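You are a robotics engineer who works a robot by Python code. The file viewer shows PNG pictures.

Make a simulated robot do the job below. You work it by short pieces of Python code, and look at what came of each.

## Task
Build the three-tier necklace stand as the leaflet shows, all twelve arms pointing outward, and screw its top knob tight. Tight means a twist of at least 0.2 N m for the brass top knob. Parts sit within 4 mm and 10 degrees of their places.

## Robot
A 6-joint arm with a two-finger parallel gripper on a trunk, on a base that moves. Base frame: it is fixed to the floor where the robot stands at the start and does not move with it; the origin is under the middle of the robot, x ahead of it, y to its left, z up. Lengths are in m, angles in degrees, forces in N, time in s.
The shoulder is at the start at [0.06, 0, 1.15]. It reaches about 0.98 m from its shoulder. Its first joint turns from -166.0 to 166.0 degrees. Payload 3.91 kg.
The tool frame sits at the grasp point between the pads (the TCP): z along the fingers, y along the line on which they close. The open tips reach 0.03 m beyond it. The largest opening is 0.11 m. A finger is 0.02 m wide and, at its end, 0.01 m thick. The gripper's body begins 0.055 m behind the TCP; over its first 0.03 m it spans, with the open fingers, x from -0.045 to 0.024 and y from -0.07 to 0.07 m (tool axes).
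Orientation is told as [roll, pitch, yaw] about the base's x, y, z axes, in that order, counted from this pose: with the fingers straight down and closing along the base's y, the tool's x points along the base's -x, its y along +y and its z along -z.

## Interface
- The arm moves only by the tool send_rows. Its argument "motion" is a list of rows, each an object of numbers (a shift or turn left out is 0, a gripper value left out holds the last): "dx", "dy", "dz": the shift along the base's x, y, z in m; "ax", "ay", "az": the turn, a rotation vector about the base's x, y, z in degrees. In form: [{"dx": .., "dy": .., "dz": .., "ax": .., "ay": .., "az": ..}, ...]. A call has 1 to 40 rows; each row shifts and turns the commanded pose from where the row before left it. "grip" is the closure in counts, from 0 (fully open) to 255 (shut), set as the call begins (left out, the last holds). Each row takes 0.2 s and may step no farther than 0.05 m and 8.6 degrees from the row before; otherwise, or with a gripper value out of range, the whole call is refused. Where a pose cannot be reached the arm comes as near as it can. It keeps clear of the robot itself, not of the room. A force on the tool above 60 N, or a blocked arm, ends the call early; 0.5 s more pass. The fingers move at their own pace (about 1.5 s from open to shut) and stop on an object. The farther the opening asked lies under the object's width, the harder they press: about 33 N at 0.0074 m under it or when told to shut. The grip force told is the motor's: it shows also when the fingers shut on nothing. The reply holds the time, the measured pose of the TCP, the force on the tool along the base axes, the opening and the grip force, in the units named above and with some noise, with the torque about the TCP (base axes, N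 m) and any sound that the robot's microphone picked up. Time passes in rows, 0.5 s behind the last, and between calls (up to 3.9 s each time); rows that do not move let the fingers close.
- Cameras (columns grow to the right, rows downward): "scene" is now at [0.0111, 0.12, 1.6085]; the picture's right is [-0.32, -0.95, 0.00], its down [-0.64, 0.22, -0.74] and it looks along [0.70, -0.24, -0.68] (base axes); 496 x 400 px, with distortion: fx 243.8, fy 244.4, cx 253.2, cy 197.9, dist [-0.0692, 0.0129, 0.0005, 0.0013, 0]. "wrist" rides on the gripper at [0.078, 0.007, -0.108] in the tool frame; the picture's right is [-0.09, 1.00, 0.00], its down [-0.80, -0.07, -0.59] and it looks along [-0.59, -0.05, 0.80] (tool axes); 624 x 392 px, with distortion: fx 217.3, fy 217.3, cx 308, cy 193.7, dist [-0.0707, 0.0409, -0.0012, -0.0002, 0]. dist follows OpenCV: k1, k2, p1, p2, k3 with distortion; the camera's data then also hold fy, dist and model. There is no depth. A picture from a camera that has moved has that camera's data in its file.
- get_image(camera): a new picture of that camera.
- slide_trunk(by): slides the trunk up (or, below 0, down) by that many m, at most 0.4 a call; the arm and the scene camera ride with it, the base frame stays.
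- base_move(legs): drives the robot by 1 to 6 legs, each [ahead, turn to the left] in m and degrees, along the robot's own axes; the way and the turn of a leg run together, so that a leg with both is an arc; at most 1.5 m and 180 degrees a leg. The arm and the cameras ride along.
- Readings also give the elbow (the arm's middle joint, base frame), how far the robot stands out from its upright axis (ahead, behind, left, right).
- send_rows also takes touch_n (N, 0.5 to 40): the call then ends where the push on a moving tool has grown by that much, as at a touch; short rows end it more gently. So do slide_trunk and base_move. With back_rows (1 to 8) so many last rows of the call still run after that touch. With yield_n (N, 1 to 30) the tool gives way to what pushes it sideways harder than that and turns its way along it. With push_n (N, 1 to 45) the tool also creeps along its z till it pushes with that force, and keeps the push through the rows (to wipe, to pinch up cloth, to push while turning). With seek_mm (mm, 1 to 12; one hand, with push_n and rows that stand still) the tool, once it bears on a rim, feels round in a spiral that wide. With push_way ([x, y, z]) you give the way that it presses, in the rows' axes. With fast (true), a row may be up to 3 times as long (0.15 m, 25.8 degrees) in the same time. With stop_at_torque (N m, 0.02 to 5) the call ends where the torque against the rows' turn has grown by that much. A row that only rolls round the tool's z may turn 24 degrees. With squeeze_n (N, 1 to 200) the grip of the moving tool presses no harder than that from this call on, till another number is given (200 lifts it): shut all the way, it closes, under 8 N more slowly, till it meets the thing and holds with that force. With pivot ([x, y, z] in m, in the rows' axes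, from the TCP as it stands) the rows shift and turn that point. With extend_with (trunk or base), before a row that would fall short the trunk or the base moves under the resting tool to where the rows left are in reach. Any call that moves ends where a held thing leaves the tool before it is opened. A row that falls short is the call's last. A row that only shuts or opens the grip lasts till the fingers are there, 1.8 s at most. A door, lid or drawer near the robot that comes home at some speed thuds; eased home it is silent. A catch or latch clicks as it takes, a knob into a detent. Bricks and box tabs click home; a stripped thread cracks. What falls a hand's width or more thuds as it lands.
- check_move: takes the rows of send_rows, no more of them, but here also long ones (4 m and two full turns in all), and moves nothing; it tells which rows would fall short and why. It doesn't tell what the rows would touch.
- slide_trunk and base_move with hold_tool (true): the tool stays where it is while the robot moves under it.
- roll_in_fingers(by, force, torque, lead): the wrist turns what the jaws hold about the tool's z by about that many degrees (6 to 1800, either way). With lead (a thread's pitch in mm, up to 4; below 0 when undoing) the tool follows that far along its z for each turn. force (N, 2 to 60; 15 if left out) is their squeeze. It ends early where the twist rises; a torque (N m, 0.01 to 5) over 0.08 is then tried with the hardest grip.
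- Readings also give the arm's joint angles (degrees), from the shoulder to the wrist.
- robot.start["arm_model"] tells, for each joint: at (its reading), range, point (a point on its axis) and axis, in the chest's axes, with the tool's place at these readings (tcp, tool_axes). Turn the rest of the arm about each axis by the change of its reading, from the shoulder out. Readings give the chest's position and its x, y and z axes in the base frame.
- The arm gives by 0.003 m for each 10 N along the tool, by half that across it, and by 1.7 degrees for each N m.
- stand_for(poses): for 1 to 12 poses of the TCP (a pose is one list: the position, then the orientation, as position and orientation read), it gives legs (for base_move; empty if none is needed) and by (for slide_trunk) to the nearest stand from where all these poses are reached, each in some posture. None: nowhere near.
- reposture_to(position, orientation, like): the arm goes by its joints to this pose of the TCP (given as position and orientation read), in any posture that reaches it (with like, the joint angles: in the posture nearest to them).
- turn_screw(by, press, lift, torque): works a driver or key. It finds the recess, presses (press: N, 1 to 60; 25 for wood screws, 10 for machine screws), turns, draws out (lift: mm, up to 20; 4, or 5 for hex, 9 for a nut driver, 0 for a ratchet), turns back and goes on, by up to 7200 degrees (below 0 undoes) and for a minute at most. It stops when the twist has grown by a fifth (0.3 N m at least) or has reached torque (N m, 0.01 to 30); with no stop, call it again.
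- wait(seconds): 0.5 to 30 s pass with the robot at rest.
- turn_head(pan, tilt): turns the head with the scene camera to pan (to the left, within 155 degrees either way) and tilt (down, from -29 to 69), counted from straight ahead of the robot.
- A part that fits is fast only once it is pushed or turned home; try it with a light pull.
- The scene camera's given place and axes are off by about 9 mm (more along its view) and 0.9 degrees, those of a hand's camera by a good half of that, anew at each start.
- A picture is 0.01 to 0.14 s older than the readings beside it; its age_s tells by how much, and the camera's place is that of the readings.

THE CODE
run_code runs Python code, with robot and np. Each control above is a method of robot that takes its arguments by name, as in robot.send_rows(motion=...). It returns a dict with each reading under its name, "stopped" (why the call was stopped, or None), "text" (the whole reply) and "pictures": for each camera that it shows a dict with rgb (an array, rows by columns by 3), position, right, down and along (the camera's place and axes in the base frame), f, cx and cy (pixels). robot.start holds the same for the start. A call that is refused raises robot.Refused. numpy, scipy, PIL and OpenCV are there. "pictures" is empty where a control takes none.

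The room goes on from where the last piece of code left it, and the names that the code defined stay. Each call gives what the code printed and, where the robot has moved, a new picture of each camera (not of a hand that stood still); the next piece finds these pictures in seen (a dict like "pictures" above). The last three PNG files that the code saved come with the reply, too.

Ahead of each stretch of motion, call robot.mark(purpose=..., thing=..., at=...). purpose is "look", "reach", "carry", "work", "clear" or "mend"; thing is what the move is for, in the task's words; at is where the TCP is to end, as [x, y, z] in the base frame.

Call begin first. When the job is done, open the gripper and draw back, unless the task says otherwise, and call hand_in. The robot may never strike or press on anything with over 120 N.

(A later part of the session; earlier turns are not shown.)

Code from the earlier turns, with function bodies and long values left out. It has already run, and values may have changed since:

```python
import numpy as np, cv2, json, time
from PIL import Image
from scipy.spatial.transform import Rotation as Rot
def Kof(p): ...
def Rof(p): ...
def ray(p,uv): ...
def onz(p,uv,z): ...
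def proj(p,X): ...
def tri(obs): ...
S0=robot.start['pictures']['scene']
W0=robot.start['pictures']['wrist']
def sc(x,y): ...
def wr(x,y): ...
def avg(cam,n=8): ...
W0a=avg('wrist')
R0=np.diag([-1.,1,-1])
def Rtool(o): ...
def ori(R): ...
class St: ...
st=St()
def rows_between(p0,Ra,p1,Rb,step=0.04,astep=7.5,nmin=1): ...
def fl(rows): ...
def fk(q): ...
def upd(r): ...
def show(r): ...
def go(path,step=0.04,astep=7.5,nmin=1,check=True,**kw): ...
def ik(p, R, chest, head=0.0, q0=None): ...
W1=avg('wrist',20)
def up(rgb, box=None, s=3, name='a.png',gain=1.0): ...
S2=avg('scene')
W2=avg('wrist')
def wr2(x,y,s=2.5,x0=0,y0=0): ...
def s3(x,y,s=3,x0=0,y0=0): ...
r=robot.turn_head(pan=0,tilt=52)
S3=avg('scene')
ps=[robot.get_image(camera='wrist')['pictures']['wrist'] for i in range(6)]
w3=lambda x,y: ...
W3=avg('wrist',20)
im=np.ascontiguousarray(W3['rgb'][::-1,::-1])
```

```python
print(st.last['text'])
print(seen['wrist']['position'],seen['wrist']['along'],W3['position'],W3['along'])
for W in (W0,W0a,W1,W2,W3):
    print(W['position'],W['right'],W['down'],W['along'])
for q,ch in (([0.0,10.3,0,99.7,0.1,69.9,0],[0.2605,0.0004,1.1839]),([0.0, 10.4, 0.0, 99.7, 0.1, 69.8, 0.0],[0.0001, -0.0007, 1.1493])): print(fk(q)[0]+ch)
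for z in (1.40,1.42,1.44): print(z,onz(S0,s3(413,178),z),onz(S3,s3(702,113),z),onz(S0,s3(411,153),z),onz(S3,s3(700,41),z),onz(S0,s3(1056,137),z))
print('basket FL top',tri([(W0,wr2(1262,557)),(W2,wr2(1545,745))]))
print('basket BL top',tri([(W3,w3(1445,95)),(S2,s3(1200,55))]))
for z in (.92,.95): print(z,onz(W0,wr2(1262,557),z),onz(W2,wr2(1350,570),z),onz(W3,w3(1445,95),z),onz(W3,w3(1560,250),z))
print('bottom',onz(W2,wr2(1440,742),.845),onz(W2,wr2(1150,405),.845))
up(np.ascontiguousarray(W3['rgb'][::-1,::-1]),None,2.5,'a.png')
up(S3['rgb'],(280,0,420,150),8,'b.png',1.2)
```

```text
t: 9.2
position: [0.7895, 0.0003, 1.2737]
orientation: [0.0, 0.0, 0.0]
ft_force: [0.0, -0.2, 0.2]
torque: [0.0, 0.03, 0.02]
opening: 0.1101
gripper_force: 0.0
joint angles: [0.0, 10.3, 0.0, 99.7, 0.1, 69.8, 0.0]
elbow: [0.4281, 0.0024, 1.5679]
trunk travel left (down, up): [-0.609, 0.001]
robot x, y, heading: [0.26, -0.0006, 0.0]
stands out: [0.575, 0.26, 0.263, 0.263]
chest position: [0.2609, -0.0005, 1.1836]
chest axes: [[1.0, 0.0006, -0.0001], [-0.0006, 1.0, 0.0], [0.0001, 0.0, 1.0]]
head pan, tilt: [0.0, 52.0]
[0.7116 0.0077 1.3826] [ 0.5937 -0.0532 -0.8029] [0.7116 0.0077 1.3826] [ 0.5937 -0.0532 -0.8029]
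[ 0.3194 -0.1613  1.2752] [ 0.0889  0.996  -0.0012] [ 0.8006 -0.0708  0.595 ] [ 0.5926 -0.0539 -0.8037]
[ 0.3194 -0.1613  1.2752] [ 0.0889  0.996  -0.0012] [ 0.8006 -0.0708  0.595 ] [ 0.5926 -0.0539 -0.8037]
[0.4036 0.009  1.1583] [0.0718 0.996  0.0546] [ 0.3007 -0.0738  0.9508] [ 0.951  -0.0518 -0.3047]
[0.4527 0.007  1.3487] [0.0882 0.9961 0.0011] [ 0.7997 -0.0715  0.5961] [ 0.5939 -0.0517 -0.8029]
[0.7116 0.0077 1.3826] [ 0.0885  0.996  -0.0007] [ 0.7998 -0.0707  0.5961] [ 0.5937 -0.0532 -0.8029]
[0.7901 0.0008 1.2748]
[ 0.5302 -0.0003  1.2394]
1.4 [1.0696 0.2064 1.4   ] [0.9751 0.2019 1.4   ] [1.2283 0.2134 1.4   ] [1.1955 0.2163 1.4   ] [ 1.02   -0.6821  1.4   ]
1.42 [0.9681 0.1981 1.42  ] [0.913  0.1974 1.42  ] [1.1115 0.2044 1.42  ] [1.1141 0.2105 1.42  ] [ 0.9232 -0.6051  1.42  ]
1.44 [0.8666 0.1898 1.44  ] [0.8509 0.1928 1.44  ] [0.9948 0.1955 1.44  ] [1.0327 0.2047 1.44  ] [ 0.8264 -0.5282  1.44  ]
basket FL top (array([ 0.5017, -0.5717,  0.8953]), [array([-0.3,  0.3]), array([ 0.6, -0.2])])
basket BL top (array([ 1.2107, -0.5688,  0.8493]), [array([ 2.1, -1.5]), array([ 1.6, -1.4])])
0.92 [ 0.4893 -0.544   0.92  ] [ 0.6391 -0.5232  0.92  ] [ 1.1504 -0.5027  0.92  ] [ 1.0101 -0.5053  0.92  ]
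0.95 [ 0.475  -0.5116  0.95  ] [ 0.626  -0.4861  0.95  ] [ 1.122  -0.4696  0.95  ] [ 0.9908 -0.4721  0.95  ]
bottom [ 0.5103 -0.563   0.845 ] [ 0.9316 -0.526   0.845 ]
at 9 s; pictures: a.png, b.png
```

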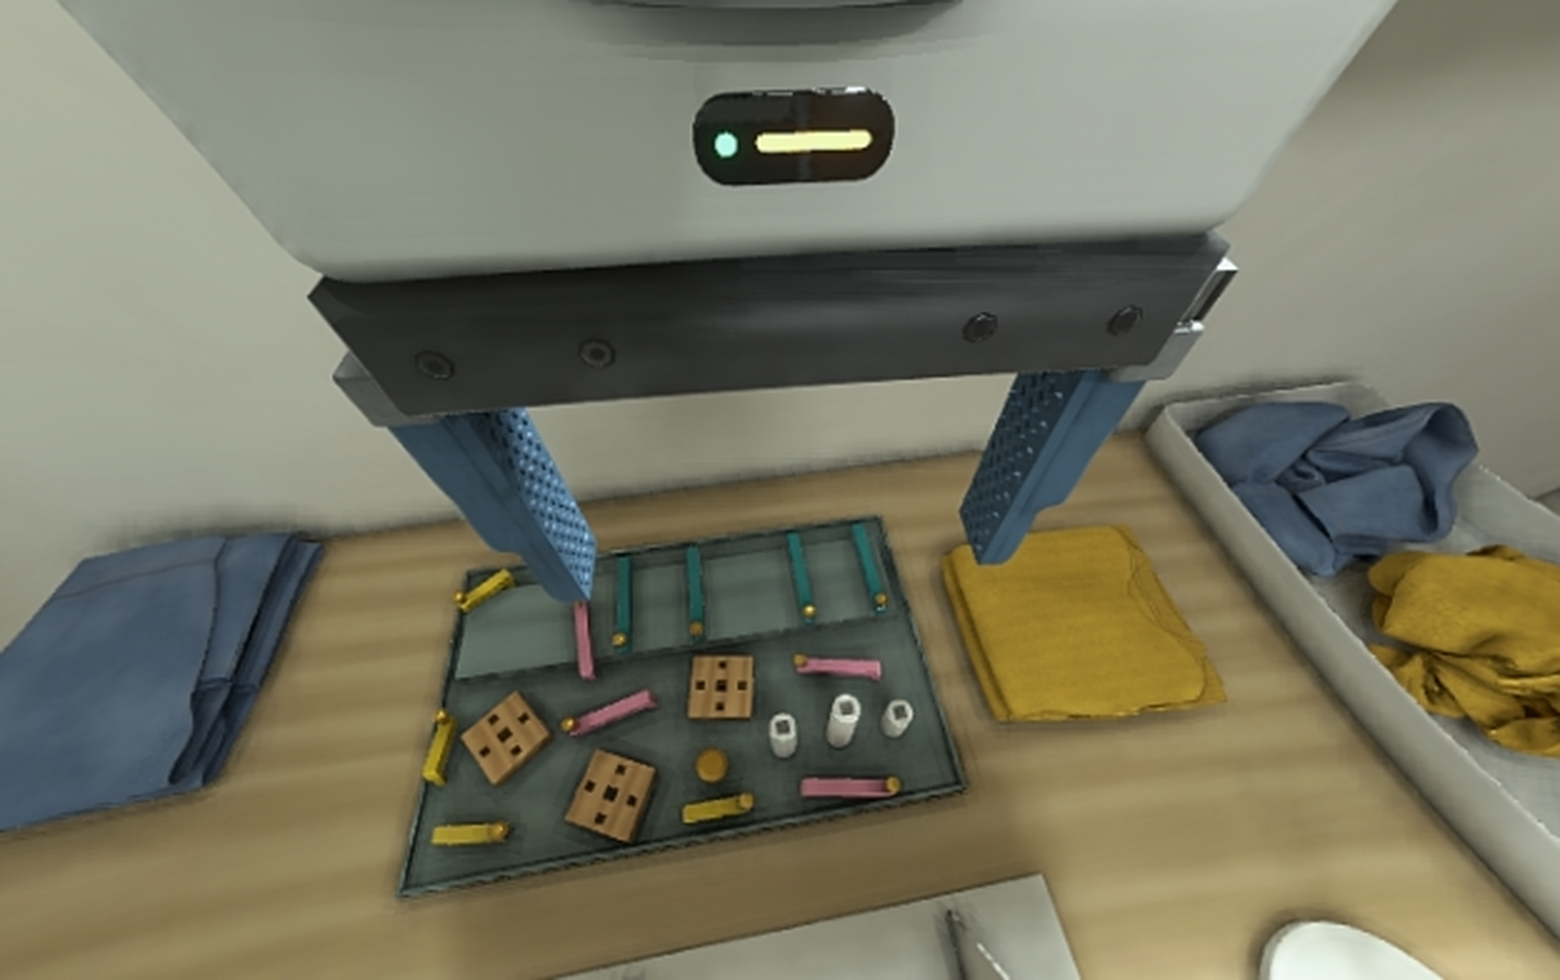

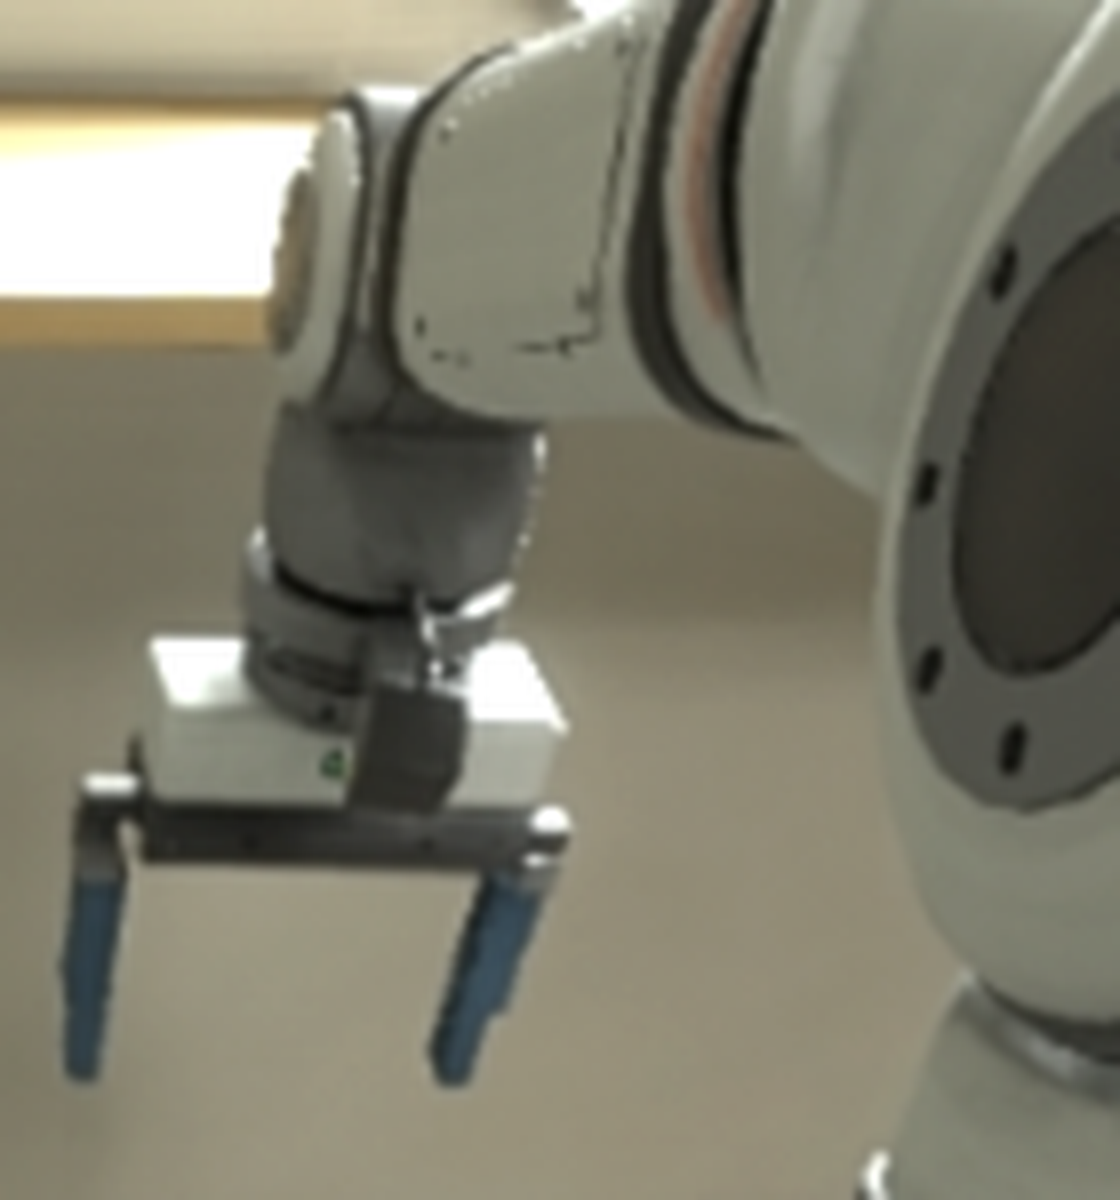

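```python
a=robot.get_image(camera='wrist')['pictures']['wrist'];b=robot.get_image(camera='wrist')['pictures']['wrist']
print('img noise',np.std(a['rgb'].astype(float)-b['rgb'])/1.414)
CH=np.array([0.2605,0.0,1.1838])
def Raz(az,tilt=0.):
    # az: heading of the tool's -x (forward); tilt>0: fingers swing forward, camera below
    return Rot.from_euler('z',az,degrees=True).as_matrix()@Rot.from_euler('y',-tilt,degrees=True).as_matrix()@R0
def box_sd(P,c,R,h):
    q=np.abs((P-c)@R)-h
    return np.linalg.norm(np.maximum(q,0),axis=1)+np.minimum(q.max(1),0)
Rz=lambda a:Rot.from_euler('z',a,degrees=True).as_matrix()
Rx=lambda a:Rot.from_euler('x',a,degrees=True).as_matrix()
Ry=lambda a:Rot.from_euler('y',a,degrees=True).as_matrix()
ENV={}
ENV['leaflet']=(np.array([0.568,0.002,0.976]),Rz(4.2)@Ry(30.5),np.array([0.006,0.213,0.155]))
ENV['strut']=(np.array([0.64,0.005,0.93]),Rz(4.2),np.array([0.04,0.14,0.09]))
ENV['shelf']=(np.array([1.02,-0.22,1.41]),Rz(3.7),np.array([0.125,0.45,0.025]))
ENV['bracket1']=(np.array([1.05,0.15,1.36]),Rz(3.7),np.array([0.08,0.02,0.04]))
ENV['bracket2']=(np.array([1.09,-0.56,1.36]),Rz(3.7),np.array([0.08,0.02,0.04]))
ENV['wall']=(np.array([1.225,0.04,1.2]),Rz(3.7),np.array([0.1,2,1]))
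ENV['basket']=(np.array([0.84,-0.76,0.875]),Rz(4.5),np.array([0.33,0.22,0.045]))
ENV['ycloth']=(np.array([0.93,-0.29,0.855]),Rz(3.7),np.array([0.11,0.10,0.02]))
ENV['bcloth']=(np.array([0.98,0.60,0.87]),Rz(3.7),np.array([0.14,0.11,0.035]))
ENV['rod']=(np.array([0.595,-0.41,0.99]),np.eye(3),np.array([0.007,0.007,0.14]))
ENV['platform']=(np.array([0.29,0.035,0.98]),np.eye(3),np.array([0.15,0.19,0.045]))
def grid_box(lo,hi,n=0.008):
    ax=[np.linspace(l,h,max(2,int(np.ceil((h-l)/n))+1)) for l,h in zip(lo,hi)]
    G=np.stack(np.meshgrid(*ax,indexing='ij'),-1).reshape(-1,3)
    m=np.zeros(len(G),bool)
    for i in range(3): m|=np.isclose(G[:,i],lo[i])|np.isclose(G[:,i],hi[i])
    return G[m]
HB=np.vstack([grid_box((-.045,-.072,-.085),(.024,.072,-.055),.006),grid_box((-.045,-.072,-.115),(.03,.072,-.085))])
CAMB=grid_box((.055,-.016,-.15),(.105,.03,-.092))
def fingers(w):
    o=[]
    for s in (1,-1):
        for (z0,z1,t) in ((0.008,0.03,.0105),(-.055,0.008,.017)):
            G=grid_box((-.01,w/2,z0),(.01,w/2+t,z1),.004);G[:,1]*=s;o.append(G)
    return np.vstack(o)
def body(p,R,q=None,w=0.11):
    q,e,pts=ik(p,R,CH,0,q)
    seg=lambda a,b,r,n=14:(np.linspace(a,b,n),r)
    B={'upper':seg(pts[1],pts[3],.068),'fore':seg(pts[3],pts[5],.052),'wrist':seg(pts[5],p-R[:,2]*.15,.047,5),'flange':seg(p-R[:,2]*.15,p-R[:,2]*.125,.045,3),
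       'hand':(HB@R.T+p,0),'cam':(CAMB@R.T+p,0),'fing':(fingers(w)@R.T+p,0)}
    return q,e,B
def clear(p,R,q=None,w=0.11,env=None,n=3):
    q,e,B=body(np.array(p,float),R,q,w);out=[]
    for k,(P,r) in B.items():
        for nme,(c,Rb,h) in (env or ENV).items():
            if nme=='platform' and k=='upper': continue
            out.append((round(float(box_sd(P,c,Rb,h).min()-r),4),k,nme))
    out.sort();return q,e,out[:n]
def tcp_for(c,R,d=0.02): return np.array(c)-R[:,2]*d
for az in (60,75,90,105):
    R=Raz(az,40);q,e,o=clear(tcp_for([.828,-.048,.915],R),R,w=.05);print('pick',az,q.round(0),round(e,3),o)
for az in (-30,-15,0,15,30,45,60):
  for z in (1.21,1.05,.925):
    R=Raz(az,40);q,e,o=clear(tcp_for([.595,-.41,z],R),R,w=.05);print('place',az,z,q.round(0),round(e,3),o)
```

```text
img noise 2.7962399831389964
pick 60 [  22.   47.    0.  115. -103.  -41.   28.] 0.0 [(0.0224, 'hand', 'strut'), (0.0254, 'fore', 'leaflet'), (0.0406, 'wrist', 'strut')]
pick 75 [  22.   50.    0.  108.   60.   47. -149.] 0.0 [(0.0401, 'hand', 'strut'), (0.052, 'fore', 'leaflet'), (0.0591, 'cam', 'ycloth')]
pick 90 [  21.   52.    0.  100.   47.   55. -148.] 0.0 [(0.0583, 'cam', 'ycloth'), (0.0659, 'hand', 'strut'), (0.0776, 'fore', 'leaflet')]
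pick 105 [  19.   55.    0.   93.   37.   62. -151.] 0.0 [(0.0583, 'cam', 'ycloth'), (0.0755, 'hand', 'strut'), (0.0995, 'fore', 'leaflet')]
place -30 1.21 [ 66.   3.   0. 126.  54.  28. -79.] 0.0 [(0.0677, 'fing', 'rod'), (0.1347, 'hand', 'rod'), (0.1636, 'flange', 'rod')]
place -30 1.05 [ 66.  21.   0. 134. -68. -24.  37.] 0.0 [(0.008, 'hand', 'rod'), (0.0154, 'fing', 'rod'), (0.0443, 'flange', 'rod')]
place -30 0.925 [ 66.  41.   0. 133. -41. -35.   6.] 0.0 [(0.0049, 'hand', 'rod'), (0.0154, 'fing', 'rod'), (0.0387, 'flange', 'rod')]
place -15 1.21 [ 70.   6.   0. 121.  54.  41. -94.] 0.0 [(0.068, 'fing', 'rod'), (0.1351, 'hand', 'rod'), (0.164, 'flange', 'rod')]
place -15 1.05 [ 70.  24.   0. 129. -92. -32.  45.] 0.0 [(0.0083, 'hand', 'rod'), (0.0164, 'fing', 'rod'), (0.0453, 'flange', 'rod')]
place -15 0.925 [ 70.  42.   0. 128. -66. -35.  14.] 0.0 [(0.0053, 'hand', 'rod'), (0.0164, 'fing', 'rod'), (0.0398, 'flange', 'rod')]
place 0 1.21 [  72.   10.    0.  116.   51.   52. -104.] 0.0 [(0.0683, 'fing', 'rod'), (0.1358, 'hand', 'rod'), (0.1646, 'flange', 'rod')]
place 0 1.05 [  72.   27.    0.  124.   71.   40. -133.] 0.0 [(0.0093, 'hand', 'rod'), (0.018, 'fing', 'rod'), (0.0466, 'flange', 'rod')]
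place 0 0.925 [ 72.  44.   0. 122. -90. -38.  22.] 0.0 [(0.0067, 'hand', 'rod'), (0.018, 'fing', 'rod'), (0.0412, 'flange', 'rod')]
place 15 1.21 [  73.   15.    0.  109.   46.   63. -113.] 0.0 [(0.068, 'fing', 'rod'), (0.1351, 'hand', 'rod'), (0.164, 'flange', 'rod')]
place 15 1.05 [  73.   30.    0.  117.   58.   49. -134.] 0.0 [(0.0083, 'hand', 'rod'), (0.0164, 'fing', 'rod'), (0.0453, 'flange', 'rod')]
place 15 0.925 [  73.   46.    0.  116.   71.   43. -152.] 0.0 [(0.0053, 'hand', 'rod'), (0.0164, 'fing', 'rod'), (0.0398, 'flange', 'rod')]
place 30 1.21 [  73.   20.    0.  102.   41.   73. -120.] 0.0 [(0.0677, 'fing', 'rod'), (0.1347, 'hand', 'rod'), (0.1636, 'flange', 'rod')]
place 30 1.05 [  73.   34.    0.  110.   48.   58. -137.] 0.0 [(0.008, 'hand', 'rod'), (0.0154, 'fing', 'rod'), (0.0443, 'flange', 'rod')]
place 30 0.925 [  73.   48.    0.  108.   55.   50. -150.] 0.0 [(0.0049, 'hand', 'rod'), (0.0154, 'fing', 'rod'), (0.0387, 'flange', 'rod')]
place 45 1.21 [  71.   24.    0.   95.   35.   83. -128.] 0.0 [(0.0676, 'fing', 'rod'), (0.1346, 'hand', 'rod'), (0.1634, 'flange', 'rod')]
place 45 1.05 [  71.   37.    0.  102.   39.   67. -141.] 0.0 [(0.0074, 'hand', 'rod'), (0.0151, 'fing', 'rod'), (0.0439, 'flange', 'rod')]
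place 45 0.925 [  71.   51.    0.  101.   43.   57. -150.] 0.0 [(0.0038, 'hand', 'rod'), (0.0151, 'fing', 'rod'), (0.0383, 'flange', 'rod')]
place 60 1.21 [  69.   29.    0.   88.   30.   91. -136.] 0.0 [(0.0677, 'fing', 'rod'), (0.1347, 'hand', 'rod'), (0.1636, 'flange', 'rod')]
place 60 1.05 [  69.   41.    0.   96.   31.   74. -146.] 0.0 [(0.008, 'hand', 'rod'), (0.0154, 'fing', 'rod'), (0.0443, 'flange', 'rod')]
place 60 0.925 [  69.   54.    0.   94.   34.   64. -153.] 0.0 [(0.0049, 'hand', 'rod'), (0.0154, 'fing', 'rod'), (0.0269, 'cam', 'basket')]
at 9 s; pictures: none, as the robot has not moved
```

```python
# nominal mount
MT=np.array([0.0778,0.0071,-0.1083])
_M=np.array([[-0.0885,-0.8000,-0.5935],[0.9961,-0.0711,-0.0527],[0.0,-0.5958,0.8031]]);u,s_,vt=np.linalg.svd(_M);MR=u@vt
class Cal: pass
cal=Cal();cal.t=MT.copy();cal.R=MR.copy()
VIEWS={}
def meas_pose(r,pic=None):
    ps=[np.array(r['position'])];Rs=[Rtool(r['orientation'])]
    t,Rr,_=fk(r['joint angles']);ps.append(t+CH);Rs.append(Rr)
    if pic is not None:
        Rt=Rof(pic)@MR.T;ps.append(pic['position']-Rt@MT);Rs.append(Rt)
    return ps,Rs
def snap(name,n=10):
    pic=avg('wrist',n);ps,Rs=meas_pose(st.last,pic)
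    v=dict(pic=pic,img=pic['rgbf'],cmd_p=st.p.copy(),cmd_R=st.R.copy(),ps=ps,Rs=Rs,w=st.last['opening'],q=st.last['joint angles'],name=name)
    v['p']=0.45*ps[0]+0.25*ps[1]+0.3*ps[2];v['R']=Rot.from_matrix(np.array(Rs)).mean().as_matrix()
    VIEWS[name]=v
    print(name,'dev from cmd mm',[((x-st.p)*1000).round(1) for x in ps],'deg',[Rot.from_matrix(x@st.R.T).as_rotvec(degrees=True).round(2) for x in Rs])
    return v
def rot(v): return np.ascontiguousarray(np.clip(v['img'],0,255).astype(np.uint8)[::-1,::-1])
def path_clear(path,w=0.11,step=0.03,verbose=False,env=None):
    p,R=st.p.copy(),st.R.copy();q=np.array(st.last['joint angles']);worst={};qs=[]
    for (p1,R1) in path:
        if R1 is None: R1=R
        rv=Rot.from_matrix(R1@R.T).as_rotvec();n=max(1,int(np.ceil(np.linalg.norm(p1-p)/step)),int(np.ceil(np.linalg.norm(rv)/0.12)))
        for i in range(1,n+1):
            pp=p+(np.array(p1)-p)*i/n;RR=Rot.from_rotvec(rv*i/n).as_matrix()@R
            q,e,o=clear(pp,RR,q,w,env,n=8);qs.append(q)
            if e>1e-3: print('IK fail',pp,e)
            for d,k,nm in o:
                if d<worst.get((k,nm),(9,))[0]: worst[(k,nm)]=(d,pp.round(3))
        p,R=np.array(p1,float),R1
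    qs=np.array(qs);ws=sorted((v[0],k,tuple(v[1].tolist())) for k,v in worst.items())
    print('clear',ws[:4],'\n qmin',qs.min(0).round(0),'qmax',qs.max(0).round(0))
    return ws[0][0]
st.p=np.array([0.7897,0.0002,1.2746]);st.R=Raz(0,0)
snap('v3',16)
path=[(np.array([0.835,-0.03,1.07]),Raz(45,10))]
c=path_clear(path)
assert c>0.03
robot.mark(purpose='reach',thing='long spacer',at=[0.828,-0.06,0.93])
r=go(path);v=snap('v4',16)
up(rot(v),(60,140,560,392),3.2,'a.png',1.2)
```

```text
v3 dev from cmd mm [array([-0.2,  0.1, -0.9]), array([0.8, 0.2, 0.1]), array([-0.3,  0.3, -0.3])] deg [array([0., 0., 0.]), array([ 0.09, -0.2 , -0.03]), array([-0.04, -0.02,  0.  ])]
clear [(0.0332, ('fore', 'shelf'), (0.812, -0.015, 1.172)), (0.0382, ('wrist', 'shelf'), (0.812, -0.015, 1.172)), (0.0417, ('flange', 'shelf'), (0.801, -0.007, 1.223)), (0.0452, ('hand', 'shelf'), (0.795, -0.004, 1.249))] 
 qmin [  1.  12.   0. 102.   1.  36. -62.] qmax [  6.  27.   0. 111.  13.  65.  -7.]
t 11.1 stopped None | p [0.8359, -0.0301, 1.0713] o [0.0, -10.0, 45.1] | F [0.0, 0.5, -0.4] T [0.01, 0.0, 0.0] | open 0.1101 0.1 | q [6.5, 27.4, 0.0, 110.4, 13.4, 36.6, -61.9]
    ["joints allow a turn about the tool's z of: [230.0, -110.0]"]
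v4 dev from cmd mm [array([ 0.9, -0.1,  1.3]), array([ 2. , -0.3,  1.2]), array([ 2. , -0. ,  0.9])] deg [array([ 0. , -0. ,  0.1]), array([ 0.12, -0.1 ,  0.02]), array([-0.05, -0.05,  0.17])]
at 11 s; pictures: scene, wrist, a.png
```

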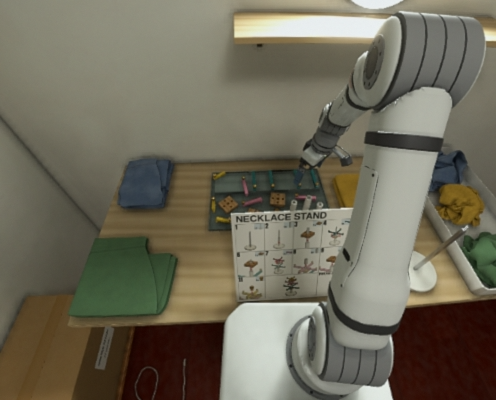

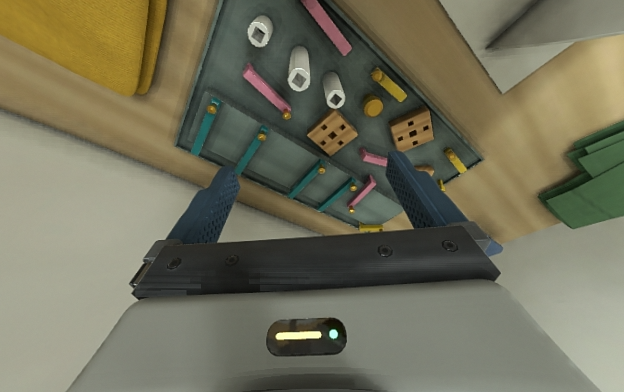

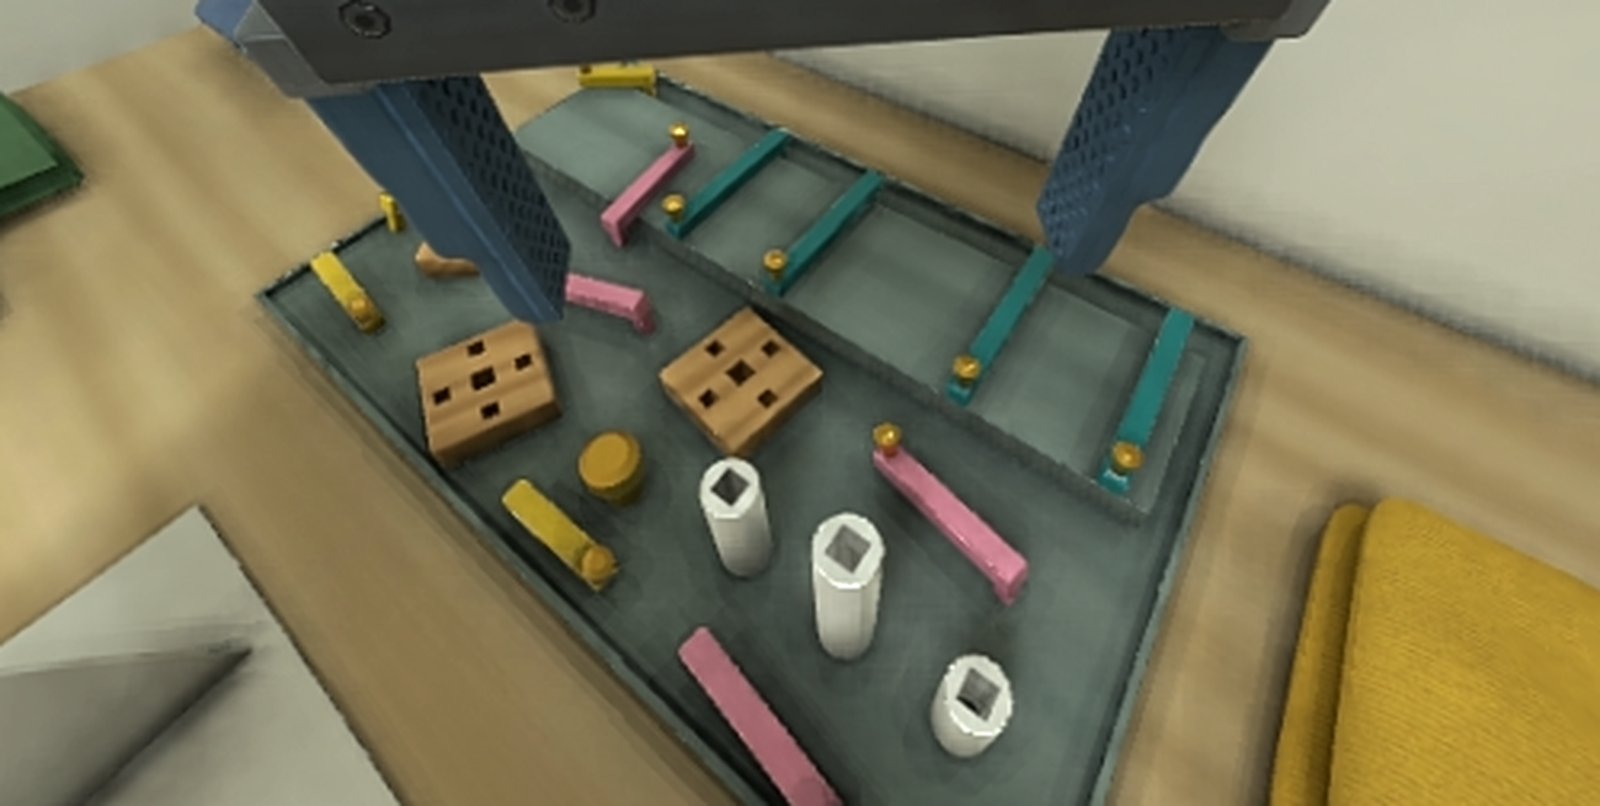

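```python
im=rot(VIEWS['v4'])
up(im,(225,265,395,385),9,'a.png',1.0)
up(im,(170,165,340,290),9,'b.png',1.25)
im3=rot(VIEWS['v3'])
A=Image.fromarray(im3).crop((145,155,250,250)).resize((840,760),Image.LANCZOS);B=Image.fromarray(im3).crop((370,140,475,235)).resize((840,760),Image.LANCZOS)
C=Image.new('RGB',(1680,760));C.paste(A,(0,0));C.paste(B,(840,0));C.save('c.png')
```

```text
at 11 s; pictures: a.png, b.png, c.png
```

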